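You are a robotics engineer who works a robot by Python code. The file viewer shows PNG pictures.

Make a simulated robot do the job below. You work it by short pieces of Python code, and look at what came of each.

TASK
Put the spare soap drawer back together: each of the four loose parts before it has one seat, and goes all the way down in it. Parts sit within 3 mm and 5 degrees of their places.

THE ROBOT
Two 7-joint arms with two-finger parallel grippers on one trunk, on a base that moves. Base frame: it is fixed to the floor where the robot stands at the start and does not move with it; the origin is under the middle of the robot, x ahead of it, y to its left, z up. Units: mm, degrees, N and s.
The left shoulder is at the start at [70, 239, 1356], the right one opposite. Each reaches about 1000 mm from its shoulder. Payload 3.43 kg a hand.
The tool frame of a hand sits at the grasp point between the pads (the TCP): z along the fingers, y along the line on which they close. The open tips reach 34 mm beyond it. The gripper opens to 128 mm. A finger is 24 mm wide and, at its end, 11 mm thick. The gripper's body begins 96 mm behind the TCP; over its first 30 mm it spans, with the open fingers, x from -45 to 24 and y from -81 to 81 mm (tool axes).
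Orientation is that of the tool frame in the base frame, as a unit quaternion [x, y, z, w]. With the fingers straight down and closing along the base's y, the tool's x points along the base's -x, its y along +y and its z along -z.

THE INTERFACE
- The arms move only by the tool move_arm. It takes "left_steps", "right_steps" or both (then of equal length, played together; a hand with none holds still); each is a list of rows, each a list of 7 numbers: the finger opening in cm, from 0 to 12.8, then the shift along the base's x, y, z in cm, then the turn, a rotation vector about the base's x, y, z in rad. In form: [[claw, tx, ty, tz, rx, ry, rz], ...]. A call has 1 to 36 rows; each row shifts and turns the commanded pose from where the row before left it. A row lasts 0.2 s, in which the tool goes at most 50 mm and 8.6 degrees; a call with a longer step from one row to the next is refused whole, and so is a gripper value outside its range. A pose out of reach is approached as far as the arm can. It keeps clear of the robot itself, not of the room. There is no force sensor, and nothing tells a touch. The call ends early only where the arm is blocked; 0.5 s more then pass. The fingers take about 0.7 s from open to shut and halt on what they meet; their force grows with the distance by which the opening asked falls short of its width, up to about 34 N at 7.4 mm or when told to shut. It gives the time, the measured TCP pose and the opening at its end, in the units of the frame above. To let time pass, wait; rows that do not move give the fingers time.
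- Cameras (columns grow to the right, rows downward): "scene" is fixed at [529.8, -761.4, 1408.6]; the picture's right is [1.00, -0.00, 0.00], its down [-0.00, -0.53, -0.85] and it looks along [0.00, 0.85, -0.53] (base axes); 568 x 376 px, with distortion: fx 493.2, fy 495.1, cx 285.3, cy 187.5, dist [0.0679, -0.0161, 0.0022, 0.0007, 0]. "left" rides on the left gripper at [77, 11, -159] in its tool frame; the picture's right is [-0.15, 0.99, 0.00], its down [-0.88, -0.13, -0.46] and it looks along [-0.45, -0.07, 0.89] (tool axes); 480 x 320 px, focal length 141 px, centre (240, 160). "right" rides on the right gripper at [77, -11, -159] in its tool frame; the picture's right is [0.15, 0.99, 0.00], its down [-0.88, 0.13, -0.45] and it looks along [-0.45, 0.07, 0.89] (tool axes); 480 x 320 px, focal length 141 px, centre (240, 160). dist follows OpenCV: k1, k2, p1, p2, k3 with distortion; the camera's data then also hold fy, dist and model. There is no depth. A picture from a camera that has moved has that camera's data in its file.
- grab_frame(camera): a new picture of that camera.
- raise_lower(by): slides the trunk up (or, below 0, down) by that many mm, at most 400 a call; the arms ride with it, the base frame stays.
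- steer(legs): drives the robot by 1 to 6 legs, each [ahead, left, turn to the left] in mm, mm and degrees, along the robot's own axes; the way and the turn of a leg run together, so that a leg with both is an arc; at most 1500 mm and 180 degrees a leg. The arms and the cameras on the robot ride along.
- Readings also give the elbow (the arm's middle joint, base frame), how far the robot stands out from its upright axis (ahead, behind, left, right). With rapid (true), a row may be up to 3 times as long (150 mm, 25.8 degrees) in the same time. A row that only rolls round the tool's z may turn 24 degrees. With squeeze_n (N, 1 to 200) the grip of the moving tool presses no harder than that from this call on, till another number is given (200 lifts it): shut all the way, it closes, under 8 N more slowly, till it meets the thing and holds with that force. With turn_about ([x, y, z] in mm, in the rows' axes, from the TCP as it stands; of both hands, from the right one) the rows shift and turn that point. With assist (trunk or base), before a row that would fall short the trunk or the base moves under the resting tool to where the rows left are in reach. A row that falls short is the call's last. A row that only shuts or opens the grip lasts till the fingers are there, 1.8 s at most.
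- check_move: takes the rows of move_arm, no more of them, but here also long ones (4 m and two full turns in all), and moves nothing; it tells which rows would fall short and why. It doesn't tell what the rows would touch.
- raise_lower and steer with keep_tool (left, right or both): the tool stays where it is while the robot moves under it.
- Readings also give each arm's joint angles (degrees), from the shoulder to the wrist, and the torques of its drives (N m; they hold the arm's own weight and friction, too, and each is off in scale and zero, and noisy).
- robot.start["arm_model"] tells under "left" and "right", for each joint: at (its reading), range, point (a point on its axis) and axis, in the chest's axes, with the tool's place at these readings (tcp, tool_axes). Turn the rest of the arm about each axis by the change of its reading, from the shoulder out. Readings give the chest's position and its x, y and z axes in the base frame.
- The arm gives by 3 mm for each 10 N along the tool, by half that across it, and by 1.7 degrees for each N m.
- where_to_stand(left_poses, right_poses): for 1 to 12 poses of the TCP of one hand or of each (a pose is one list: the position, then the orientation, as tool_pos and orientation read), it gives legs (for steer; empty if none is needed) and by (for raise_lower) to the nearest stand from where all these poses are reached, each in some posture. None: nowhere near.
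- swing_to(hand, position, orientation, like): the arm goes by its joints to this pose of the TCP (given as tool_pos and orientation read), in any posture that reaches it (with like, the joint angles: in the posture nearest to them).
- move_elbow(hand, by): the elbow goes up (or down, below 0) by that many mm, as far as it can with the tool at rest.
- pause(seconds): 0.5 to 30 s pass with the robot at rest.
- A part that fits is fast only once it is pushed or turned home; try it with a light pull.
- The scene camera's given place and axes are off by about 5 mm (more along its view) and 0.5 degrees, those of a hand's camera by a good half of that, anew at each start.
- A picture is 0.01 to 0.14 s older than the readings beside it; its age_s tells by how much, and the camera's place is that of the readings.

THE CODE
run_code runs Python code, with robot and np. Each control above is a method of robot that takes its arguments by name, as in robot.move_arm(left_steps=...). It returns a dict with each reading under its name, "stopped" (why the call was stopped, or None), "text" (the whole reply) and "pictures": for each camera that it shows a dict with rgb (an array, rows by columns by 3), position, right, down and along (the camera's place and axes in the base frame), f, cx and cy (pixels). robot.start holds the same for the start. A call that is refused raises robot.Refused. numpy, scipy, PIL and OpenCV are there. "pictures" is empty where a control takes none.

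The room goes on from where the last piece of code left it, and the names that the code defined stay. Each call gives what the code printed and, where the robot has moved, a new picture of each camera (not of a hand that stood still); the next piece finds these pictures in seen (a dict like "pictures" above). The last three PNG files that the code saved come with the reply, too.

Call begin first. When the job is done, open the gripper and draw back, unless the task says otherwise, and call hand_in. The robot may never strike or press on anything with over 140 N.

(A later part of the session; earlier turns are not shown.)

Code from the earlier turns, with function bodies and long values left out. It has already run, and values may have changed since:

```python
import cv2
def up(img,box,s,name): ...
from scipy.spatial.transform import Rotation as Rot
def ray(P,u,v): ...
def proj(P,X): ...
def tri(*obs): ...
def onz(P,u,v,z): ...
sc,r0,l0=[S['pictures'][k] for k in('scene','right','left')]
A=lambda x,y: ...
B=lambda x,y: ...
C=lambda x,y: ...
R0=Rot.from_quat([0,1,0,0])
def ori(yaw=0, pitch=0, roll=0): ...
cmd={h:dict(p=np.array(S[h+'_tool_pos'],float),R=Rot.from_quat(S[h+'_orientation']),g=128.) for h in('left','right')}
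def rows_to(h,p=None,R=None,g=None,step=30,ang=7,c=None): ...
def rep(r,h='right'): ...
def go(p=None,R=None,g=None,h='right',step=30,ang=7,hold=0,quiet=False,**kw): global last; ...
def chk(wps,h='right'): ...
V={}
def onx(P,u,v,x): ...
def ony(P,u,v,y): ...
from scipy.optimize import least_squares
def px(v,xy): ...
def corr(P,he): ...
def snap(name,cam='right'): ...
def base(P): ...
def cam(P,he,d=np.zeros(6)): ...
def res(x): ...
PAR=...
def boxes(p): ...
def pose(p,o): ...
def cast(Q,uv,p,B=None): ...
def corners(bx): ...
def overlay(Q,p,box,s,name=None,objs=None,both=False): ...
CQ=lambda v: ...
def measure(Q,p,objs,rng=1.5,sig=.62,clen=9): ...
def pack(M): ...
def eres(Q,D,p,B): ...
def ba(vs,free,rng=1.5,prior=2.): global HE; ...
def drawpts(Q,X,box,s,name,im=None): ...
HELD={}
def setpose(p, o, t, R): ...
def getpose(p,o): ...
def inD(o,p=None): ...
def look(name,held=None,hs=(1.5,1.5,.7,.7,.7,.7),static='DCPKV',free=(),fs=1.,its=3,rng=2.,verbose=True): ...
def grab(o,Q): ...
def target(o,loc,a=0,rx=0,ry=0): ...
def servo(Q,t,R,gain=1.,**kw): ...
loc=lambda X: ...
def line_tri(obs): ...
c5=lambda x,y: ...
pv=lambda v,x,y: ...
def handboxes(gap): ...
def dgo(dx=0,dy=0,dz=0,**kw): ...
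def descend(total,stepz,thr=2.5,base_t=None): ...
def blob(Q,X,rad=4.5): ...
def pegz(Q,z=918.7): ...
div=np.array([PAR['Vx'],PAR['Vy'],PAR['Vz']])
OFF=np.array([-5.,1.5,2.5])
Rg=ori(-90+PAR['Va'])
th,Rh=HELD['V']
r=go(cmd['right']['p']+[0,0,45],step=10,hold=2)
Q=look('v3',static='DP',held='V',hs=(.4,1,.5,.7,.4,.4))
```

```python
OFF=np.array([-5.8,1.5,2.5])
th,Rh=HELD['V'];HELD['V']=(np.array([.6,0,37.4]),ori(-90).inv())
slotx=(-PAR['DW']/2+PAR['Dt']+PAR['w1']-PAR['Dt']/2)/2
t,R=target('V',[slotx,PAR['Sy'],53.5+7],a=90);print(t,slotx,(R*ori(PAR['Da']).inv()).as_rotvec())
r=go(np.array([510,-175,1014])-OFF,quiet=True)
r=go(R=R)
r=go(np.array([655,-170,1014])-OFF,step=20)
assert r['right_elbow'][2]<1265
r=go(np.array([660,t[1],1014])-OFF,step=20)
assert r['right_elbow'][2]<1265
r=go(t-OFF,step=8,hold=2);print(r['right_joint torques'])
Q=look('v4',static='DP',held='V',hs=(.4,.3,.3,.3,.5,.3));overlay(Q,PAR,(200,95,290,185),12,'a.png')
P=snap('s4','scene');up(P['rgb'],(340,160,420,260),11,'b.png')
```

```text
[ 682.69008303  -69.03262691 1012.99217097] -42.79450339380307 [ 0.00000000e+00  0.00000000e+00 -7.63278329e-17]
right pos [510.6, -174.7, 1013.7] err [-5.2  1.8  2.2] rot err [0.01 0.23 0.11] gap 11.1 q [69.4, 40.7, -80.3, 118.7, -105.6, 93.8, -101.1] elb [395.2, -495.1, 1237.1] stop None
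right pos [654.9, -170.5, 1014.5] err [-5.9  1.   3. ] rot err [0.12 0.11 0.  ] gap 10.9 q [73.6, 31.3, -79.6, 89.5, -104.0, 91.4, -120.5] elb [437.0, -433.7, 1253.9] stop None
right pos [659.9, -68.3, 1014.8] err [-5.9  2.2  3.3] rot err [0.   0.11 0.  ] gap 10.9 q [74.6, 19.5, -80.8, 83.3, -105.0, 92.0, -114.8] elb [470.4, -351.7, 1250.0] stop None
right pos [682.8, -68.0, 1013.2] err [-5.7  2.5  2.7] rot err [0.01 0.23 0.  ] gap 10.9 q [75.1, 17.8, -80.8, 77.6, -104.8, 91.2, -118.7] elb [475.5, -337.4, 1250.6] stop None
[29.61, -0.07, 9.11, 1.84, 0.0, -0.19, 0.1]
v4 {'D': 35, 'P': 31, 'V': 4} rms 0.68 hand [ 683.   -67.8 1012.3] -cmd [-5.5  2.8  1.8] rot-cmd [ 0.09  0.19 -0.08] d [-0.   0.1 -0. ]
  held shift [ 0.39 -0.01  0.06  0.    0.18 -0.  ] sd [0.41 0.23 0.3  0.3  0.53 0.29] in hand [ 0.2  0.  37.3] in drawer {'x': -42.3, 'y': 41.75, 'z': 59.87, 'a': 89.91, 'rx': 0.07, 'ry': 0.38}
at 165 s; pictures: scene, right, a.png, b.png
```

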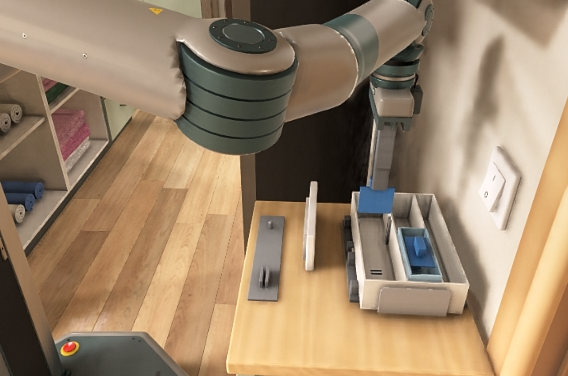

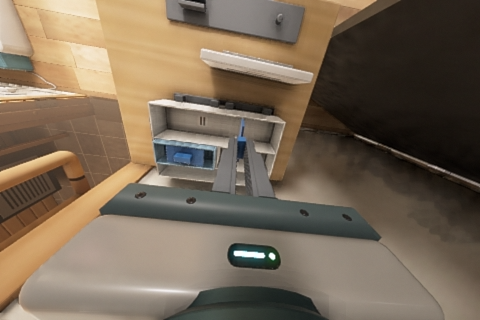

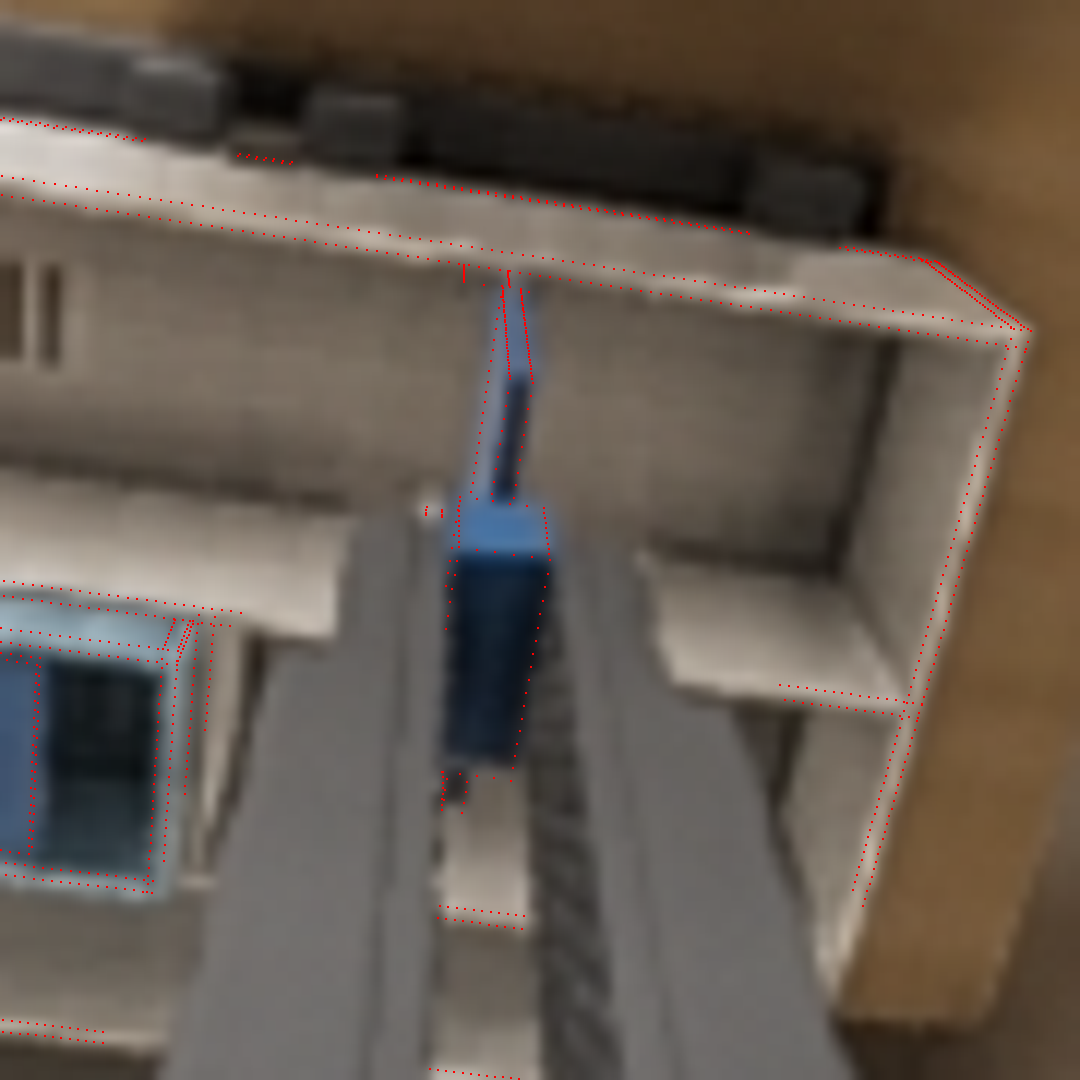

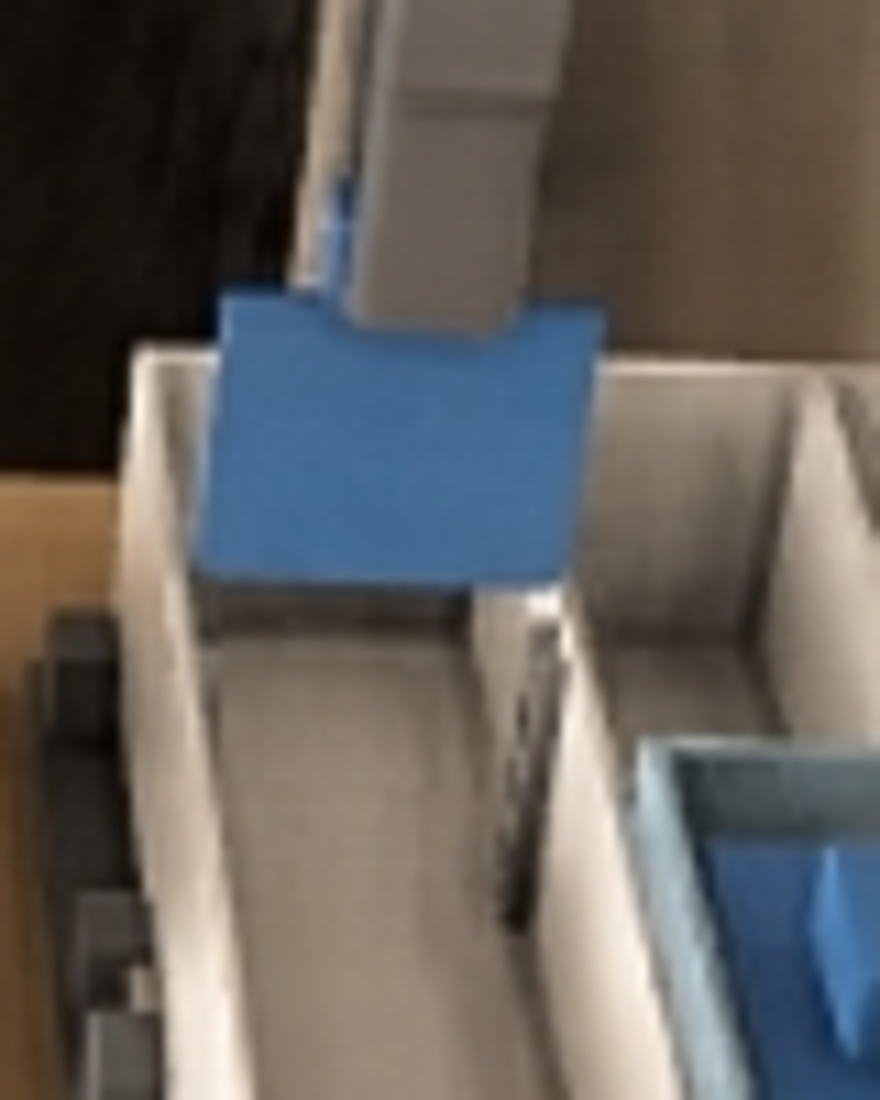

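```python
def undist(P):
    yy,xx=np.mgrid[0:376,0:568].astype(float);x=(xx-P['cx'])/494;y=(yy-P['cy'])/494
    k1,k2,p1,p2,k3=P['dist'];r2=x*x+y*y;c=1+k1*r2+k2*r2**2
    u=P['cx']+P['f']*(x*c+2*p1*x*y+p2*(r2+2*x*x));v=P['cy']+P['fy']*(y*c+p1*(r2+2*y*y)+2*p2*x*y)
    return cv2.remap(P['rgb'],u.astype(np.float32),v.astype(np.float32),cv2.INTER_CUBIC)
def scam(img,x,Qh=None):
    Rc=np.c_[sc['right'],sc['down'],sc['along']];U,_,Vt=np.linalg.svd(Rc);Rc=U@Vt@Rot.from_rotvec(np.radians(x[3:6])).as_matrix()
    return dict(position=sc['position']+x[:3],right=Rc[:,0],down=Rc[:,1],along=Rc[:,2],f=494.,cx=sc['cx'],cy=sc['cy'],rgb=img,t=Qh['t'] if Qh else np.array([0,0,3000.]),R=Qh['R'] if Qh else R0,gap=Qh['gap'] if Qh else 100)
P0=dict(V['c1']['PAR']);img0=undist(sc)
def upx(u,v):
    K=np.array([[sc['f'],0,sc['cx']],[0,sc['fy'],sc['cy']],[0,0,1]]);x,y=cv2.undistortPoints(np.array([[[u,v]]],float),K,sc['dist'])[0,0];return np.array([sc['cx']+494*x,sc['cy']+494*y])
t0_,R0_=getpose(P0,'D');tc,Rc_=getpose(P0,'C')
X=[t0_+R0_.apply(a) for a in[(-75,120.2,0),(75,120.2,0),(75,-120.2,0),(-75,-120.2,0),(-75,-120.2,-58)]]+[tc+Rc_.apply(a) for a in[(-22.4,57.4,0),(22.4,57.4,0),(22.4,-57.4,0),(-22.4,-57.4,0)]]
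U_=[upx(220+x/5-.5,160+y/5-.5) for x,y in[(660,158),(1072,170),(1243,620),(720,602),(700,744),(391,541),(537,537),(589,814),(425,818)]]
SX=least_squares(lambda x:np.r_[(proj(scam(img0,x),X)-U_).ravel()/.4,x[:3]/7,x[3:]/.6],np.zeros(6)).x;print(SX.round(2))
for it in range(3):
    M=pack(measure(scam(img0,SX),P0,'DCPKV',1.5));B=boxes(P0)
    s=least_squares(lambda x:np.r_[eres(scam(img0,x),M,P0,B)/1.5,x[:3]/7,x[3:]/.6],SX,loss='soft_l1');SX=s.x
print(SX.round(2),len(s.fun),np.sqrt(np.mean(s.fun**2)))
def slook(o,free,Qh=None,fs=1.,p=None,img=None):
    img=undist(snap('s','scene')) if img is None else img;Qs=scam(img,SX,Qh);p=dict(p or PAR);f0=np.array([p[k] for k in free]);x=f0.copy()
    for it in range(3):
        p.update(zip(free,x));M=pack(measure(Qs,p,o,2. if it==0 else 1.3))
        def f(x):
            q=dict(p);q.update(zip(free,x));return np.r_[eres(Qs,M,q,boxes(q))/1.5,(x-f0)/fs]
        s=least_squares(f,x,loss='soft_l1');x=s.x
    p.update(zip(free,x));sd=np.sqrt(np.diag(np.linalg.inv(s.jac.T@s.jac)))
    print('scene',len(s.fun),{k:(round(float(a-b),2),round(float(c),2)) for k,a,b,c in zip(free,x,f0,sd)});return Qs,p
Qs,p=slook('V',['Vx','Vz','Vry','VW','VH'],Q,fs=2.);print(inD('V',p),p['VW'],p['VH'])
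overlay(Qs,p,(340,160,420,260),11,'a.png')
Qs,p2=slook('D',['Dx','Dy','Da'],Q,fs=2.)
```

```text
[ -2.52 -10.23   2.97  -0.21  -0.03  -0.19]
[-5.54 -8.13  5.18 -0.4   0.19 -0.2 ] 169 1.0449112218787802
scene 8 {'Vx': (-0.37, 1.23), 'Vz': (0.6, 1.52), 'Vry': (0.09, 1.29), 'VW': (-0.2, 1.85), 'VH': (-0.59, 1.52)}
{'x': -42.68, 'y': 41.73, 'z': 60.47, 'a': 89.91, 'rx': 0.07, 'ry': 0.47} 57.3050183718122 52.90855442851327
scene 82 {'Dx': (0.46, 0.12), 'Dy': (0.28, 0.14), 'Da': (0.2, 0.08)}
at 165 s; pictures: a.png
```

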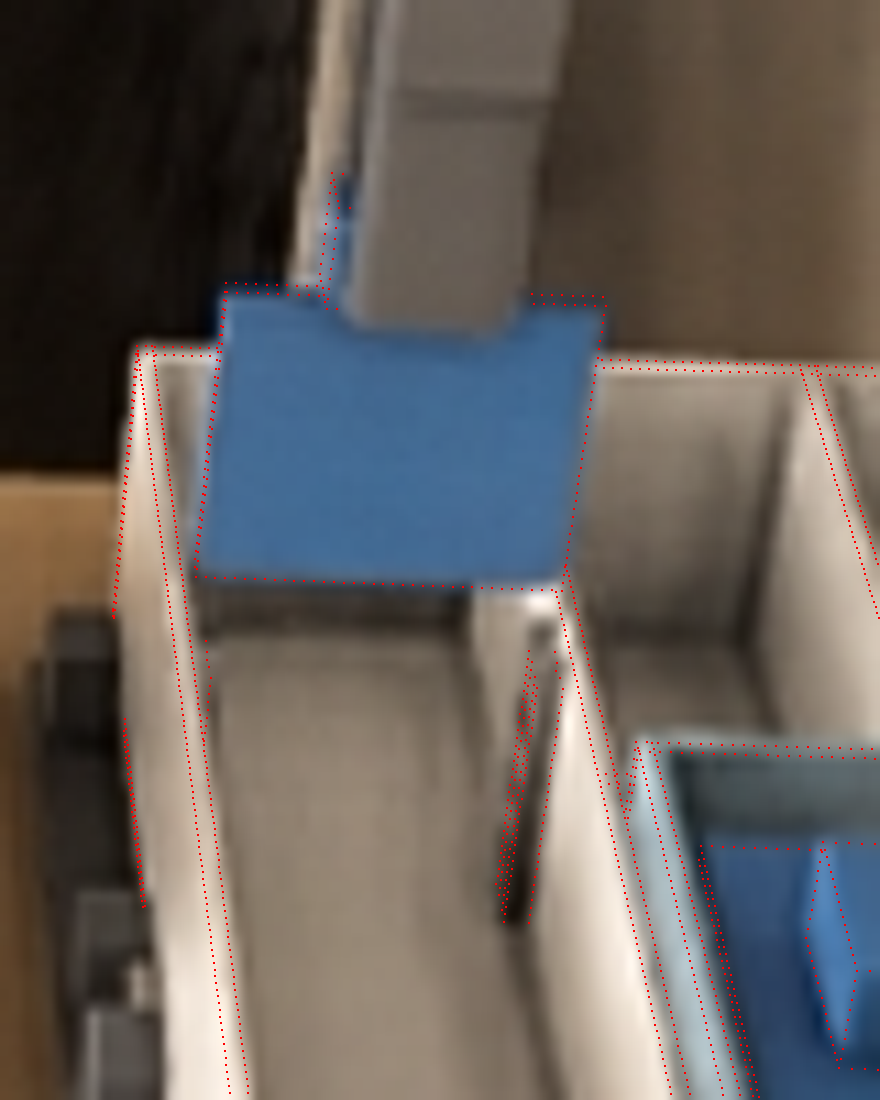

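```python
dgo(.1,-1.2,-3)
Q=look('v5',static='DP',held='V',hs=(.1,.1,.1,.1,.1,.1))
c=descend(15,1.5,thr=2.)
Q=look('v6',static='DP',held='V',hs=(.4,.3,.5,.3,.5,.3));overlay(Q,PAR,(200,95,290,185),12,'a.png')
P=snap('s4','scene');up(P['rgb'],(340,160,420,260),11,'b.png')
```

```text
cmd [ 688.5  -71.7 1007.5] err [-6.1  1.   2. ] gap 10.9 tq [28.99, -0.25, 9.3, 1.57, 0.17, -0.09, 0.1]
v5 {'D': 37, 'P': 32, 'V': 3} rms 0.70 hand [ 682.7  -70.5 1009.3] -cmd [-5.9  1.3  1.8] rot-cmd [ 0.13  0.1  -0.12] d [0.8 0.7 0.2]
  held shift [ 0.02  0.    0.01  0.    0.01 -0.  ] sd [0.1 0.1 0.1 0.1 0.1 0.1] in hand [ 0.2  0.  37.3] in drawer {'x': -42.42, 'y': 39.06, 'z': 56.84, 'a': 89.88, 'rx': 0.12, 'ry': 0.29}
cmd [ 688.5  -71.7 1006. ] err [-4.7  1.2  2.8] gap 10.9 tq [28.64, -0.1, 9.23, 1.74, -0.01, -0.2, 0.12]
cmd [ 688.5  -71.7 1004.5] err [-6.7  1.9  3.7] gap 10.9 tq [28.7, 0.8, 9.2, 2.1, -0.01, -0.18, 0.16]
cmd [ 688.5  -71.7 1003. ] err [-6.6  1.7  2.2] gap 10.9 tq [28.58, -0.11, 9.04, 1.63, -0.02, -0.2, 0.09]
cmd [ 688.5  -71.7 1001.5] err [-6.7  1.7  2.7] gap 10.9 tq [28.58, 0.01, 9.15, 1.74, 0.01, -0.2, 0.13]
cmd [ 688.5  -71.7 1000. ] err [-7.5  0.6  3.8] gap 10.9 tq [28.73, 0.89, 9.1, 2.16, -0.03, -0.19, 0.17]
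cmd [688.5 -71.7 998.5] err [-5.7  1.9  3. ] gap 10.9 tq [28.66, -0.14, 9.08, 1.67, 0.01, -0.2, 0.1]
cmd [688.5 -71.7 997. ] err [-6.   1.8  2.5] gap 10.9 tq [28.67, -0.11, 9.13, 1.65, -0.01, -0.19, 0.1]
cmd [688.5 -71.7 995.5] err [-6.1  1.   2.9] gap 10.9 tq [29.24, 0.69, 9.45, 1.65, 0.18, -0.12, 0.1]
cmd [688.5 -71.7 994. ] err [-6.3  0.7  2.9] gap 10.9 tq [28.58, -0.1, 9.12, 1.83, -0.01, -0.21, 0.13]
cmd [688.5 -71.7 992.5] err [-6.   0.5  2.3] gap 10.9 tq [28.62, 0.1, 9.11, 1.66, -0.02, -0.16, 0.11]
no contact
v6 {'D': 38, 'P': 38, 'V': 3} rms 0.69 hand [683.2 -70.4 994.6] -cmd [-5.3  1.4  2.1] rot-cmd [ 0.26  0.1  -0.08] d [ 0.8  0.7 -0.1]
  held shift [ 0.1   0.03  0.06  0.    0.06 -0.01] sd [0.3  0.23 0.48 0.3  0.48 0.29] in hand [ 0.1  0.1 37.3] in drawer {'x': -41.78, 'y': 39.31, 'z': 42.22, 'a': 89.9, 'rx': 0.25, 'ry': 0.37}
at 173 s; pictures: scene, right, a.png, b.png
```

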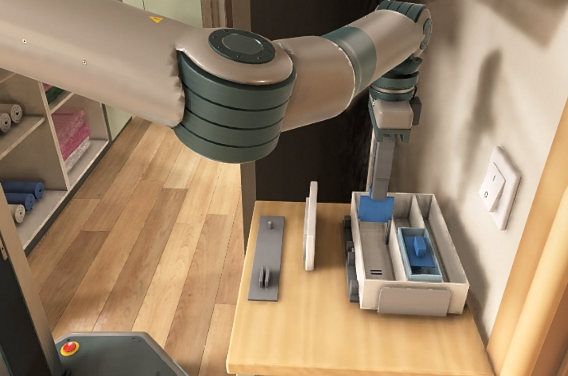

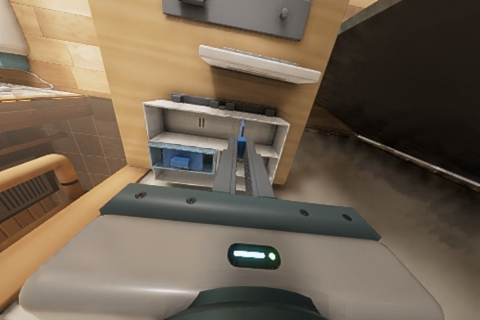

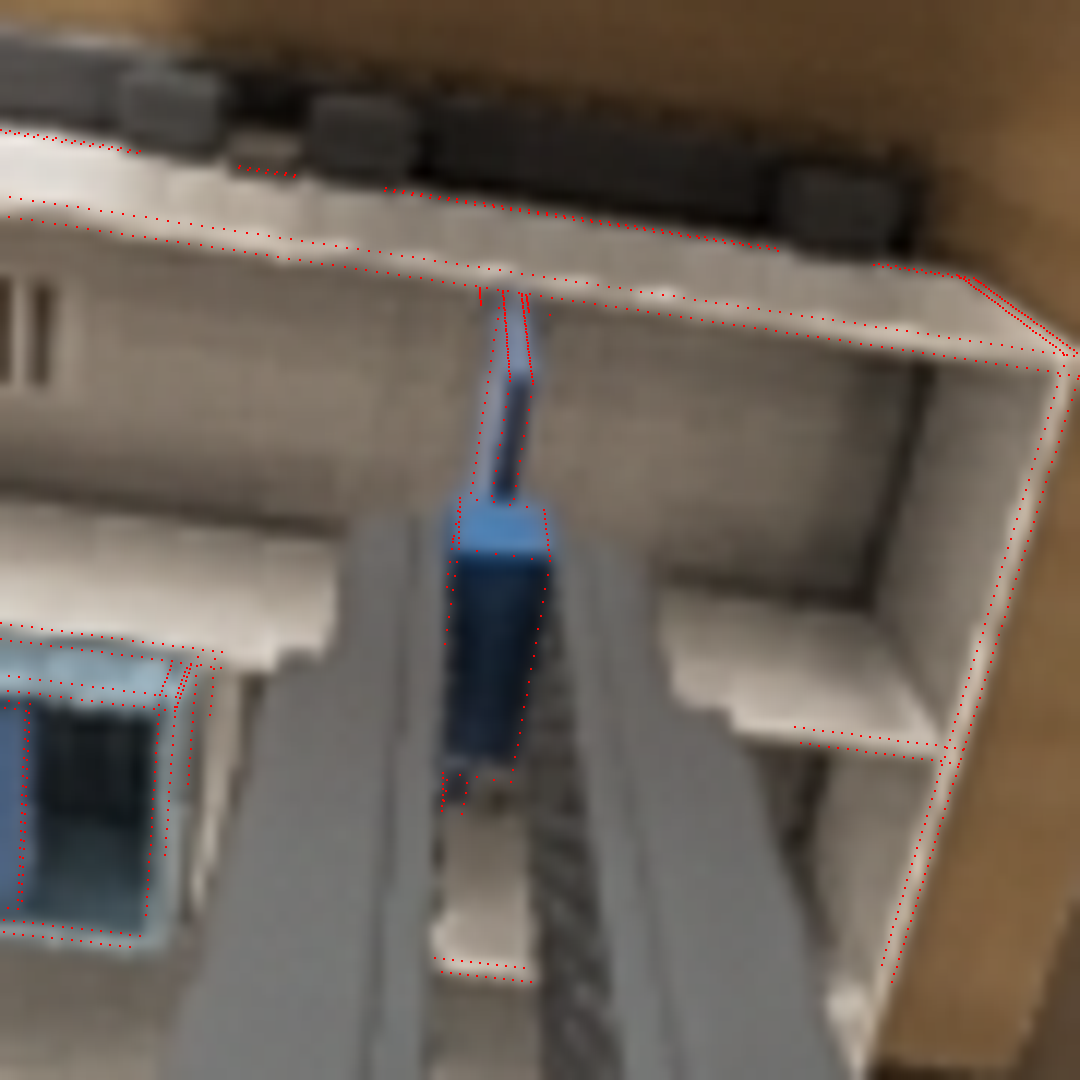

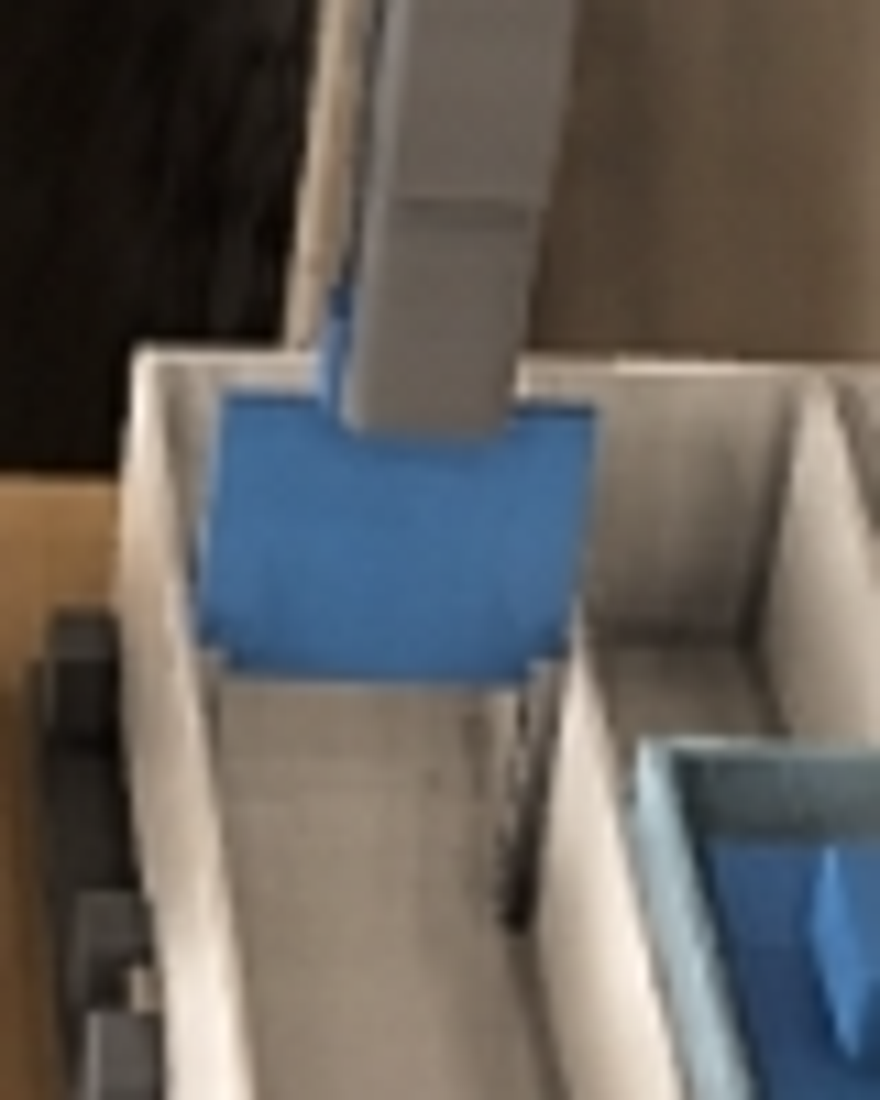

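```python
dgo(-.4,.6,0)
c=descend(36,3,thr=2.2)
if c is None: c=descend(13,1.2,thr=2.2)
Q=look('v7',static='DP',held='V',hs=(.4,.3,.5,.3,.5,.3));overlay(Q,PAR,(200,95,290,185),12,'a.png')
P=snap('s4','scene');up(P['rgb'],(340,170,420,270),11,'b.png')
```

```text
cmd [688.2 -71.1 992.5] err [-6.2  0.5  2.4] gap 10.9 tq [28.57, 0.65, 9.26, 1.85, 0.14, -0.06, 0.13]
cmd [688.2 -71.1 989.5] err [-4.8  1.1  2.5] gap 10.9 tq [28.63, -0.04, 8.99, 1.63, -0.03, -0.12, 0.18]
cmd [688.2 -71.1 986.5] err [-6.6  0.9  3.4] gap 10.9 tq [28.65, -0.03, 9.06, 1.75, 0.01, -0.18, 0.14]
cmd [688.2 -71.1 983.5] err [-4.1 -0.1  3.2] gap 10.9 tq [28.58, -0.18, 8.94, 1.72, -0.04, -0.16, 0.1]
cmd [688.2 -71.1 980.5] err [-5.8  0.   2.7] gap 10.9 tq [28.36, 0.59, 9.03, 1.7, 0.14, -0.17, 0.1]
cmd [688.2 -71.1 977.5] err [-6.7  1.6  2.3] gap 10.9 tq [28.49, -0.11, 9.05, 2.04, 0.01, -0.2, 0.14]
cmd [688.2 -71.1 974.5] err [-6.1  0.6  3. ] gap 10.9 tq [28.52, 0.06, 8.98, 1.89, -0.02, -0.18, 0.14]
cmd [688.2 -71.1 971.5] err [-7.2  0.2  2. ] gap 10.9 tq [28.57, -0.11, 9.19, 1.84, 0.12, -0.15, 0.09]
cmd [688.2 -71.1 968.5] err [-5.3  2.8  1.4] gap 10.9 tq [28.49, 0.01, 9.0, 1.9, -0.01, -0.21, 0.13]
cmd [688.2 -71.1 965.5] err [-6.5  1.3  2.2] gap 10.9 tq [28.54, -0.16, 8.82, 1.96, 0.11, -0.01, 0.13]
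cmd [688.2 -71.1 962.5] err [-5.7  1.2  2.5] gap 10.9 tq [28.46, -0.18, 8.91, 1.85, 0.02, -0.19, 0.11]
cmd [688.2 -71.1 959.5] err [-5.7  0.1  2.6] gap 10.9 tq [28.36, -0.11, 8.94, 1.95, -0.01, -0.18, 0.13]
cmd [688.2 -71.1 956.5] err [-6.9  1.1  3.2] gap 10.9 tq [28.81, -0.22, 8.94, 2.15, 0.34, 0.07, 0.11]
no contact
cmd [688.2 -71.1 955.3] err [-7.   0.7  3.5] gap 10.9 tq [28.45, -0.26, 8.96, 1.89, 0.0, -0.18, 0.12]
cmd [688.2 -71.1 954.1] err [-5.7  0.7  2.5] gap 10.9 tq [28.44, -0.23, 8.94, 1.87, -0.01, -0.18, 0.11]
cmd [688.2 -71.1 952.9] err [-5.4  1.3  2.5] gap 10.9 tq [28.39, -0.27, 8.86, 1.83, -0.01, -0.2, 0.1]
cmd [688.2 -71.1 951.7] err [-6.1  1.7  1.8] gap 10.9 tq [28.27, 0.38, 9.01, 2.43, 0.09, -0.22, 0.18]
cmd [688.2 -71.1 950.5] err [-5.3  0.   2.5] gap 10.9 tq [28.68, -0.12, 9.05, 1.86, 0.04, -0.12, 0.14]
cmd [688.2 -71.1 949.3] err [-6.1  1.   3. ] gap 10.9 tq [28.36, -0.27, 8.82, 1.98, -0.01, -0.19, 0.13]
cmd [688.2 -71.1 948.1] err [-5.6  1.2  2.6] gap 10.9 tq [28.4, -0.27, 8.74, 1.97, -0.01, -0.18, 0.11]
cmd [688.2 -71.1 946.9] err [-5.6  1.3  3.8] gap 10.9 tq [27.21, -0.14, 8.23, 1.65, -0.03, -0.3, 0.11]
cmd [688.2 -71.1 945.7] err [-6.   1.4  4.8] gap 10.9 tq [25.39, 0.45, 7.75, 2.1, 0.33, -0.22, 0.11]
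contact after 10.799999999999999
v7 {'D': 49, 'P': 48, 'V': 3} rms 0.64 hand [682.5 -69.6 950.1] -cmd [-5.7  1.5  4.5] rot-cmd [ 0.26 -0.22 -0.14] d [-0.1  0.5  0.3]
  held shift [ 0.09  0.04  0.06  0.    0.06 -0.02] sd [0.31 0.24 0.48 0.3  0.48 0.29] in hand [ 0.   0.1 37.2] in drawer {'x': -42.25, 'y': 40.09, 'z': -2.16, 'a': 89.83, 'rx': 0.26, 'ry': 0.11}
at 187 s; pictures: scene, right, a.png, b.png
```

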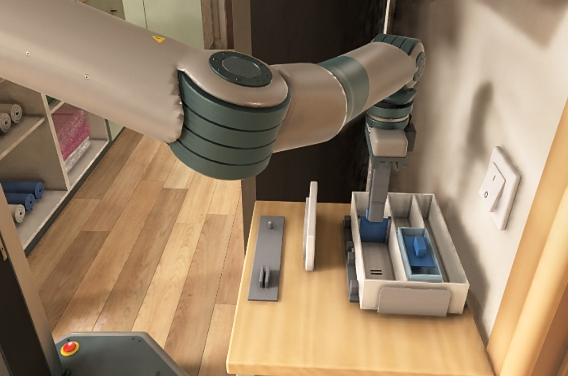

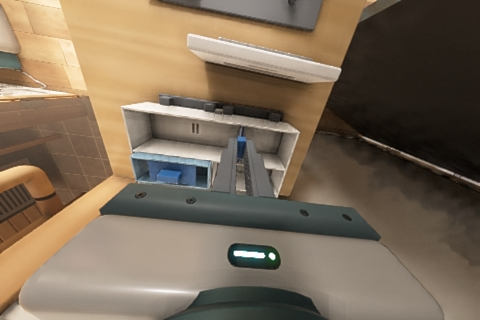

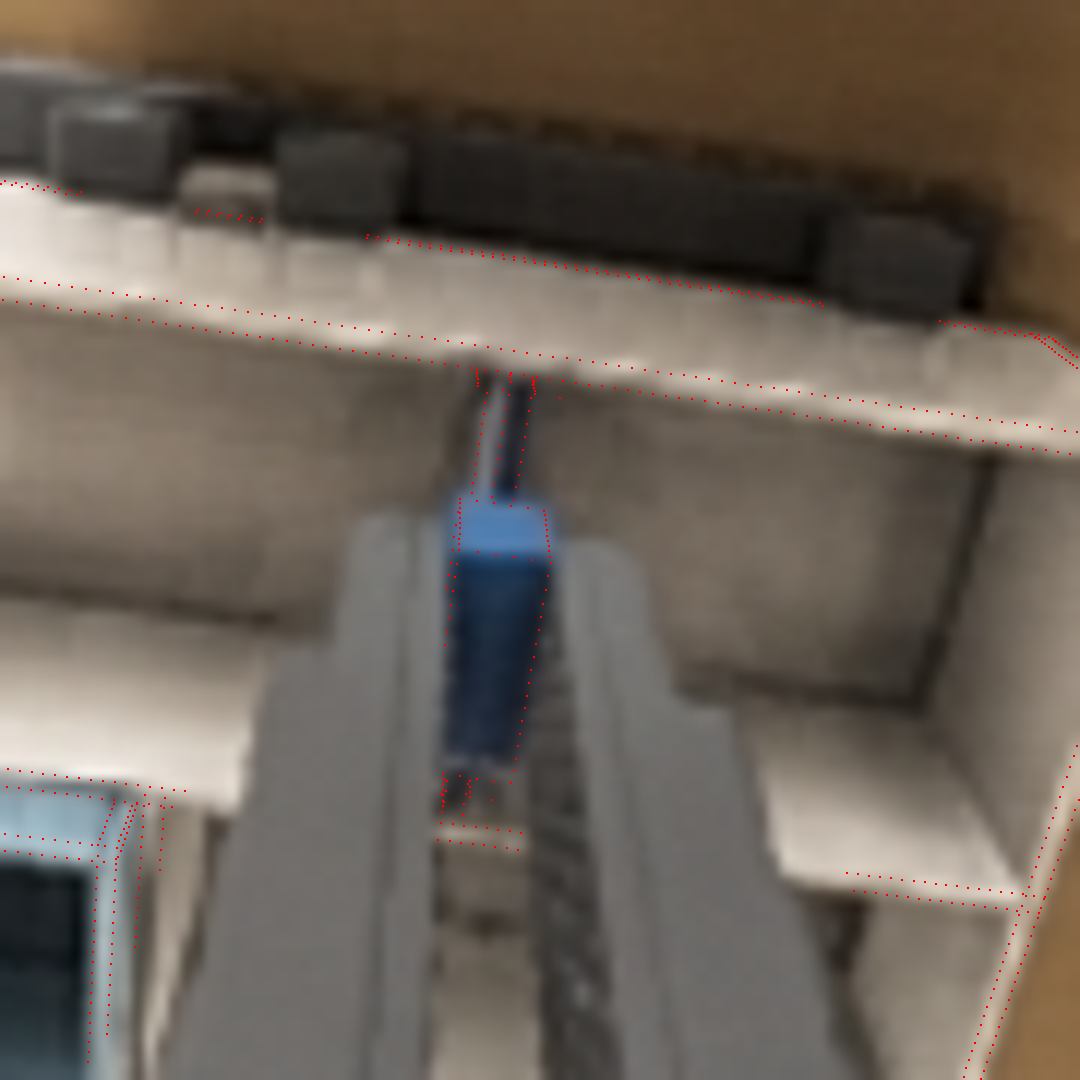

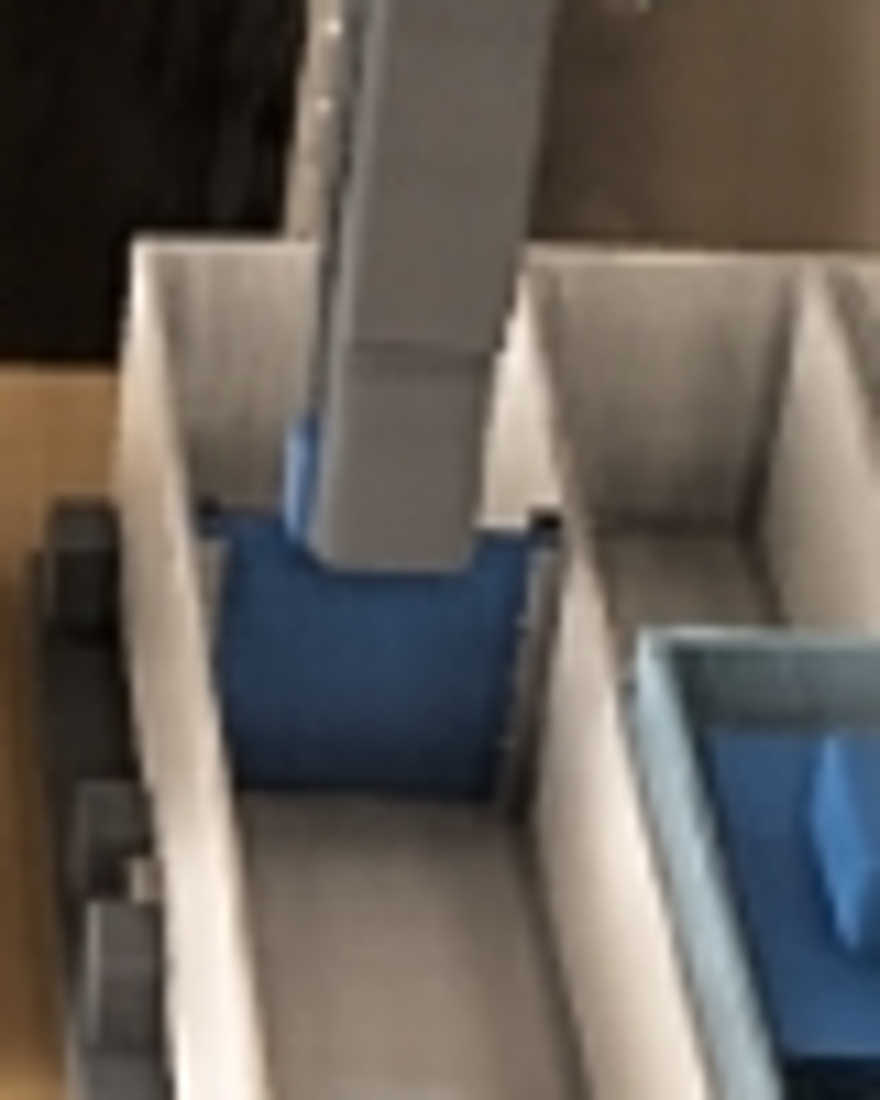

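```python
dgo(0,0,1.5)
r=go(g=34,hold=3)
r=go(cmd['right']['p']+[0,0,45],step=8,hold=1)
r=go(cmd['right']['p']+[0,-30,0],g=100,step=10,hold=3)
Q=look('v8',static='DPV',free=['Vx','Vy','Vz','Vrx'],fs=1.);print(inD('V'));overlay(Q,PAR,(200,90,320,180),11,'a.png')
tp,Rp=getpose(PAR,'P');gp=tp+Rp.apply([0,-26,34-13]);print(gp)
yp=-270+PAR['Pa']
chk([([590,-110,995],ori(-45)),([580,-100,995],ori(-150)),(gp+[5,0,50],ori(yp)),(gp+[5,0,0],ori(yp))])
```

```text
cmd [688.2 -71.1 947.2] err [-5.7  1.4  3.4] gap 10.9 tq [27.36, -0.33, 8.19, 1.62, 0.11, -0.24, 0.11]
right pos [681.2, -69.2, 949.7] err [-7.   1.9  2.5] rot err [0.   0.11 0.  ] gap 33.9 q [70.9, 16.9, -83.2, 74.2, -107.9, 86.0, -120.4] elb [466.5, -331.6, 1221.8] stop None
right pos [681.8, -70.4, 994.5] err [-6.4  0.7  2.3] rot err [ 0.11 -0.    0.  ] gap 33.9 q [74.2, 17.9, -81.9, 77.1, -105.5, 89.4, -118.9] elb [472.5, -339.6, 1246.1] stop None
right pos [681.7, -99.6, 994.9] err [-6.5  1.5  2.7] rot err [0.12 0.11 0.  ] gap 100.0 q [74.1, 21.2, -81.8, 78.8, -105.0, 89.2, -120.5] elb [466.5, -364.3, 1245.2] stop None
v8 {'D': 41, 'P': 39, 'V': 1} rms 0.64 hand [682.6 -99.6 994.7] -cmd [-5.6  1.5  2.5] rot-cmd [ 0.05  0.05 -0.08] d [0.7 0.1 0.5]
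   {'Vx': (682.63, 1.0), 'Vy': (-69.18, 0.74), 'Vz': (912.95, 0.99), 'Vrx': (0.26, 1.0)}
{'x': -42.25, 'y': 40.24, 'z': -2.14, 'a': 89.83, 'rx': 0.26, 'ry': 0.1}
[573.57654139 -77.14693595 945.62052558]
every row is in reach
at 191 s; pictures: scene, right, a.png
```

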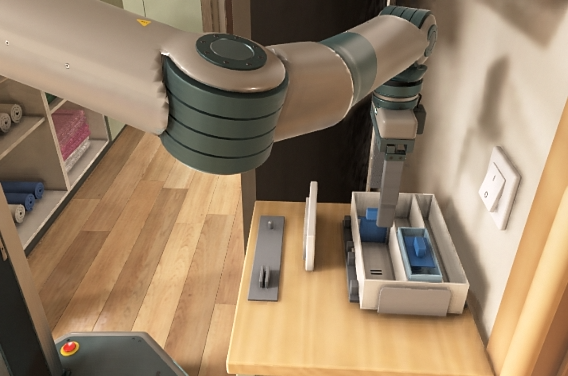

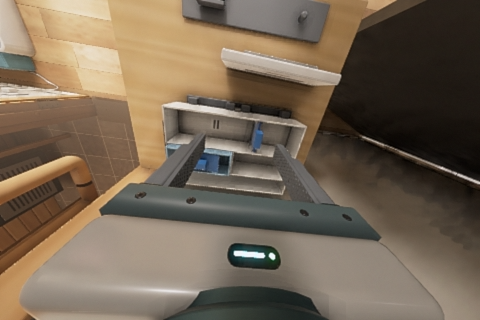

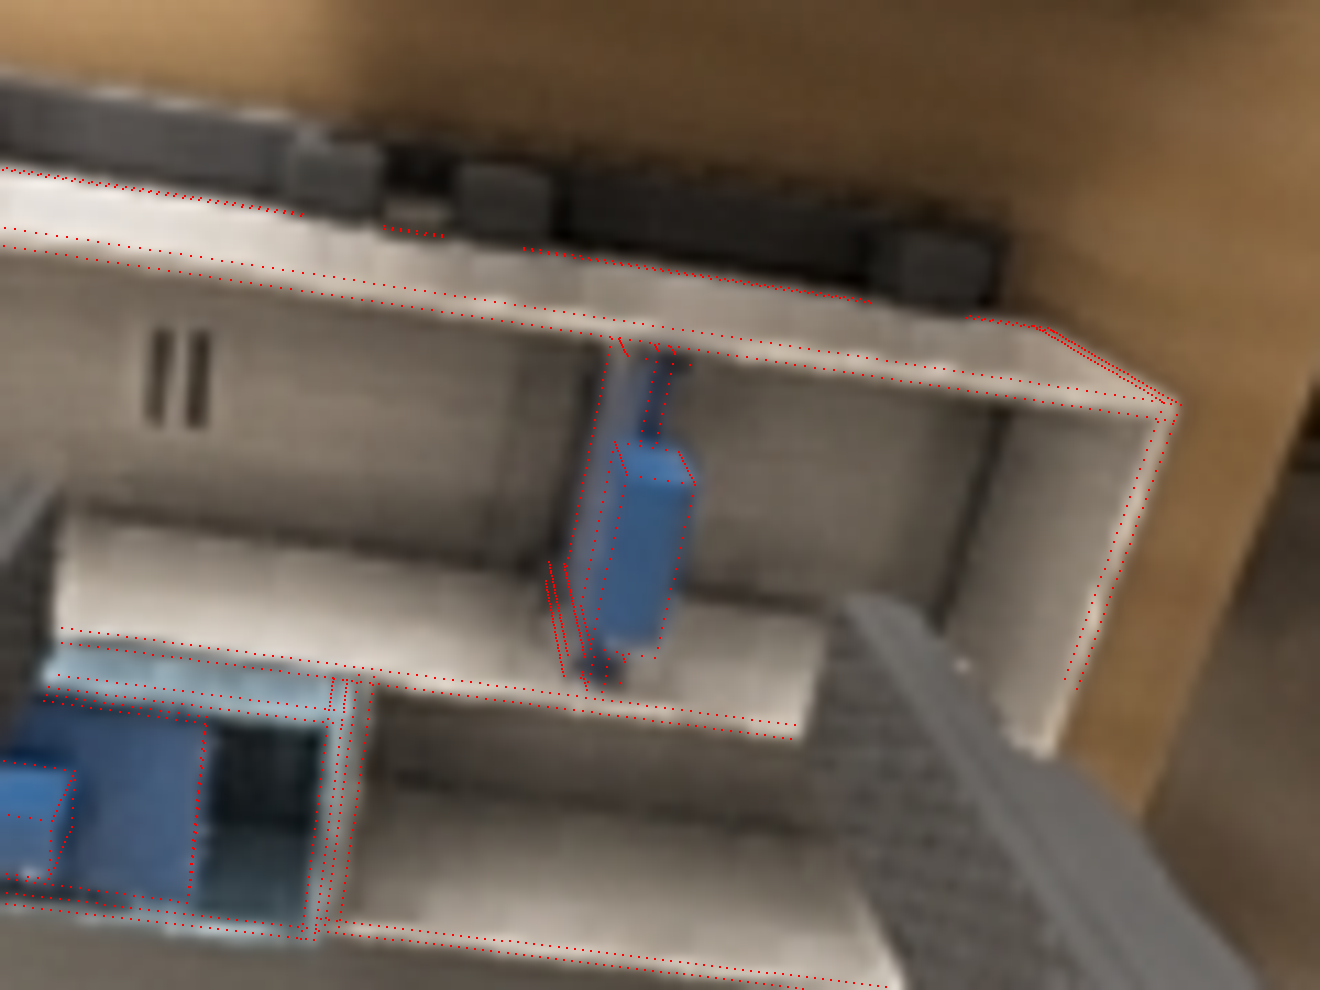

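```python
OFF=np.array([-5.8,1.3,2.4])
r=go([590,-110,995],ori(-45),g=44,quiet=True)
r=go([580,-100,995],ori(-150),ang=8.5,quiet=True)
r=go(gp+[0,0,50]-OFF,ori(yp),ang=8.5)
r=go(gp+[0,0,24]-OFF,step=10,hold=2)
Q=look('p1',static='DP');overlay(Q,PAR,(180,60,310,190),9,'a.png');print(gp)
```

```text
right pos [574.2, -77.7, 996.5] err [-5.2  0.7  3.3] rot err [-0.01 -0.32  0.23] gap 44.2 q [61.3, 23.3, -68.7, 101.9, -114.8, 103.1, 165.1] elb [429.9, -384.3, 1170.1] stop None
right pos [573.8, -76.6, 969.8] err [-5.6  1.8  2.6] rot err [ 0.08 -0.08  0.32] gap 44.2 q [59.4, 23.2, -69.9, 100.4, -116.9, 100.8, 163.9] elb [427.9, -377.8, 1161.6] stop None
p1 {'D': 66, 'P': 18} rms 1.31 hand [573.  -76.6 969. ] -cmd [-6.4  1.9  1.8] rot-cmd [ 0.02 -0.13  0.17] d [-0.4 -0.1 -0.9]
[573.57654139 -77.14693595 945.62052558]
at 201 s; pictures: scene, right, a.png
```

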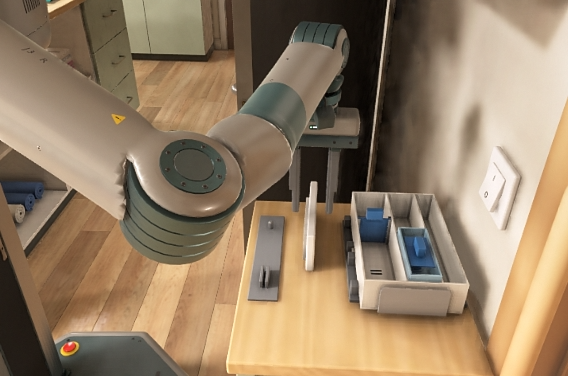

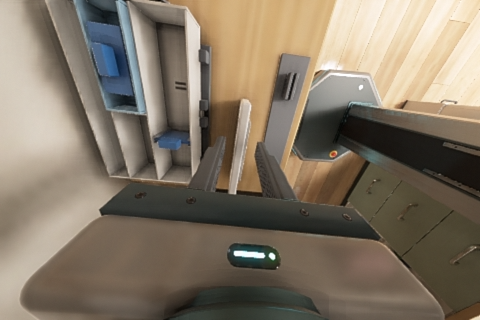

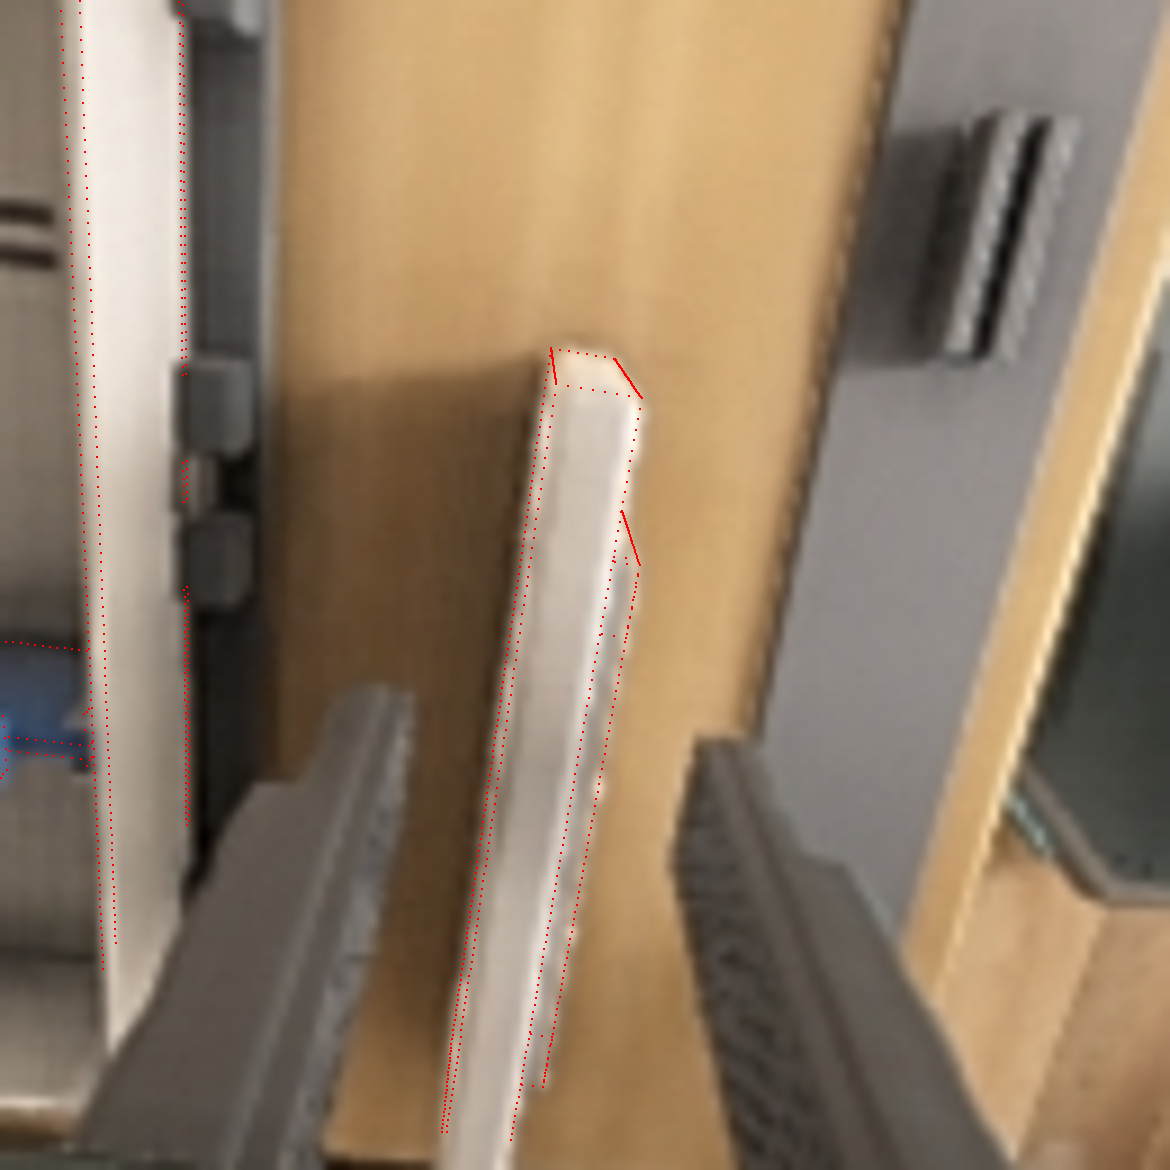

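```python
r=servo(Q,gp,ori(yp),step=8,hold=2,g=30)
Q=look('p2',static='DP');grab('P',Q)
r=go(g=0,squeeze_n=30,hold=4);print(r['right_joint torques'])
Q=look('p3',static='D',held='P',hs=(.7,.7,.3,.3,.5,.4))
dgo(0,0,8,step=4)
r=go(cmd['right']['p']+[0,0,22],step=8,hold=2);print(r['right_joint torques'])
Q=look('p4',static='D',held='P',hs=(.5,.5,.5,.5,.5,.4));overlay(Q,PAR,(180,60,310,190),9,'a.png')
print(np.degrees((ori(-270)*HELD['P'][1]).as_rotvec()))
```

```text
right pos [572.7, -77.4, 946.5] err [-7.3  1.6  2.6] rot err [ 0.11 -0.05  0.49] gap 30.3 q [57.8, 23.1, -70.8, 98.7, -118.6, 98.8, 162.7] elb [419.5, -378.4, 1148.0] stop None
p2 {'D': 65, 'P': 19} rms 0.68 hand [574.  -76.9 945.8] -cmd [-5.9  2.1  1.9] rot-cmd [ 0.21 -0.2   0.22] d [-0.1  0.3 -0.2]
right pos [572.9, -77.6, 946.5] err [-7.1  1.4  2.6] rot err [0.11 0.11 0.57] gap 12.9 q [57.8, 23.1, -70.7, 98.6, -118.5, 98.8, 162.6] elb [419.5, -378.4, 1148.0] stop None
[24.09, 1.23, 8.82, 3.78, 0.07, -0.07, 0.11]
p3 {'D': 70, 'P': 6} rms 0.66 hand [574.1 -77.1 946. ] -cmd [-5.9  2.   2.1] rot-cmd [ 0.22 -0.11  0.22] d [-0.2  0.3 -0. ]
  held shift [-0.04  0.17  0.01  0.03  0.02 -0.01] sd [0.39 0.46 0.3  0.28 0.49 0.3 ] in hand [-25.8   0.5  21.2] in drawer {'x': -149.99, 'y': 52.82, 'z': 9.76, 'a': -1.83, 'rx': 0.03, 'ry': 0.11}
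cmd [580.  -79.  951.9] err [-5.1  0.6  2.7] gap 12.9 tq [25.21, 0.64, 9.0, 3.95, 0.08, -0.02, 0.19]
right pos [573.2, -77.2, 977.5] err [-6.8  1.8  3.6] rot err [-0.05  0.12  0.57] gap 12.9 q [59.8, 23.2, -69.3, 100.5, -116.2, 101.6, 163.9] elb [427.4, -378.2, 1162.0] stop None
[25.44, 1.48, 9.31, 3.23, 0.13, -0.22, 0.09]
p4 {'D': 69, 'P': 6} rms 0.84 hand [573.5 -77.6 976. ] -cmd [-6.5  1.5  2.2] rot-cmd [ 0.18 -0.07  0.26] d [0.1 0.5 0. ]
  held shift [ 0.3  -0.07 -0.06 -0.05 -0.34 -0.01] sd [0.4  0.43 0.5  0.39 0.63 0.32] in hand [-25.8   0.2  21.3] in drawer {'x': -150.26, 'y': 52.24, 'z': 39.74, 'a': -1.8, 'rx': -0.05, 'ry': -0.2}
[-0.19201711 -0.27171258 -0.05481963]
at 207 s; pictures: scene, right, a.png
```

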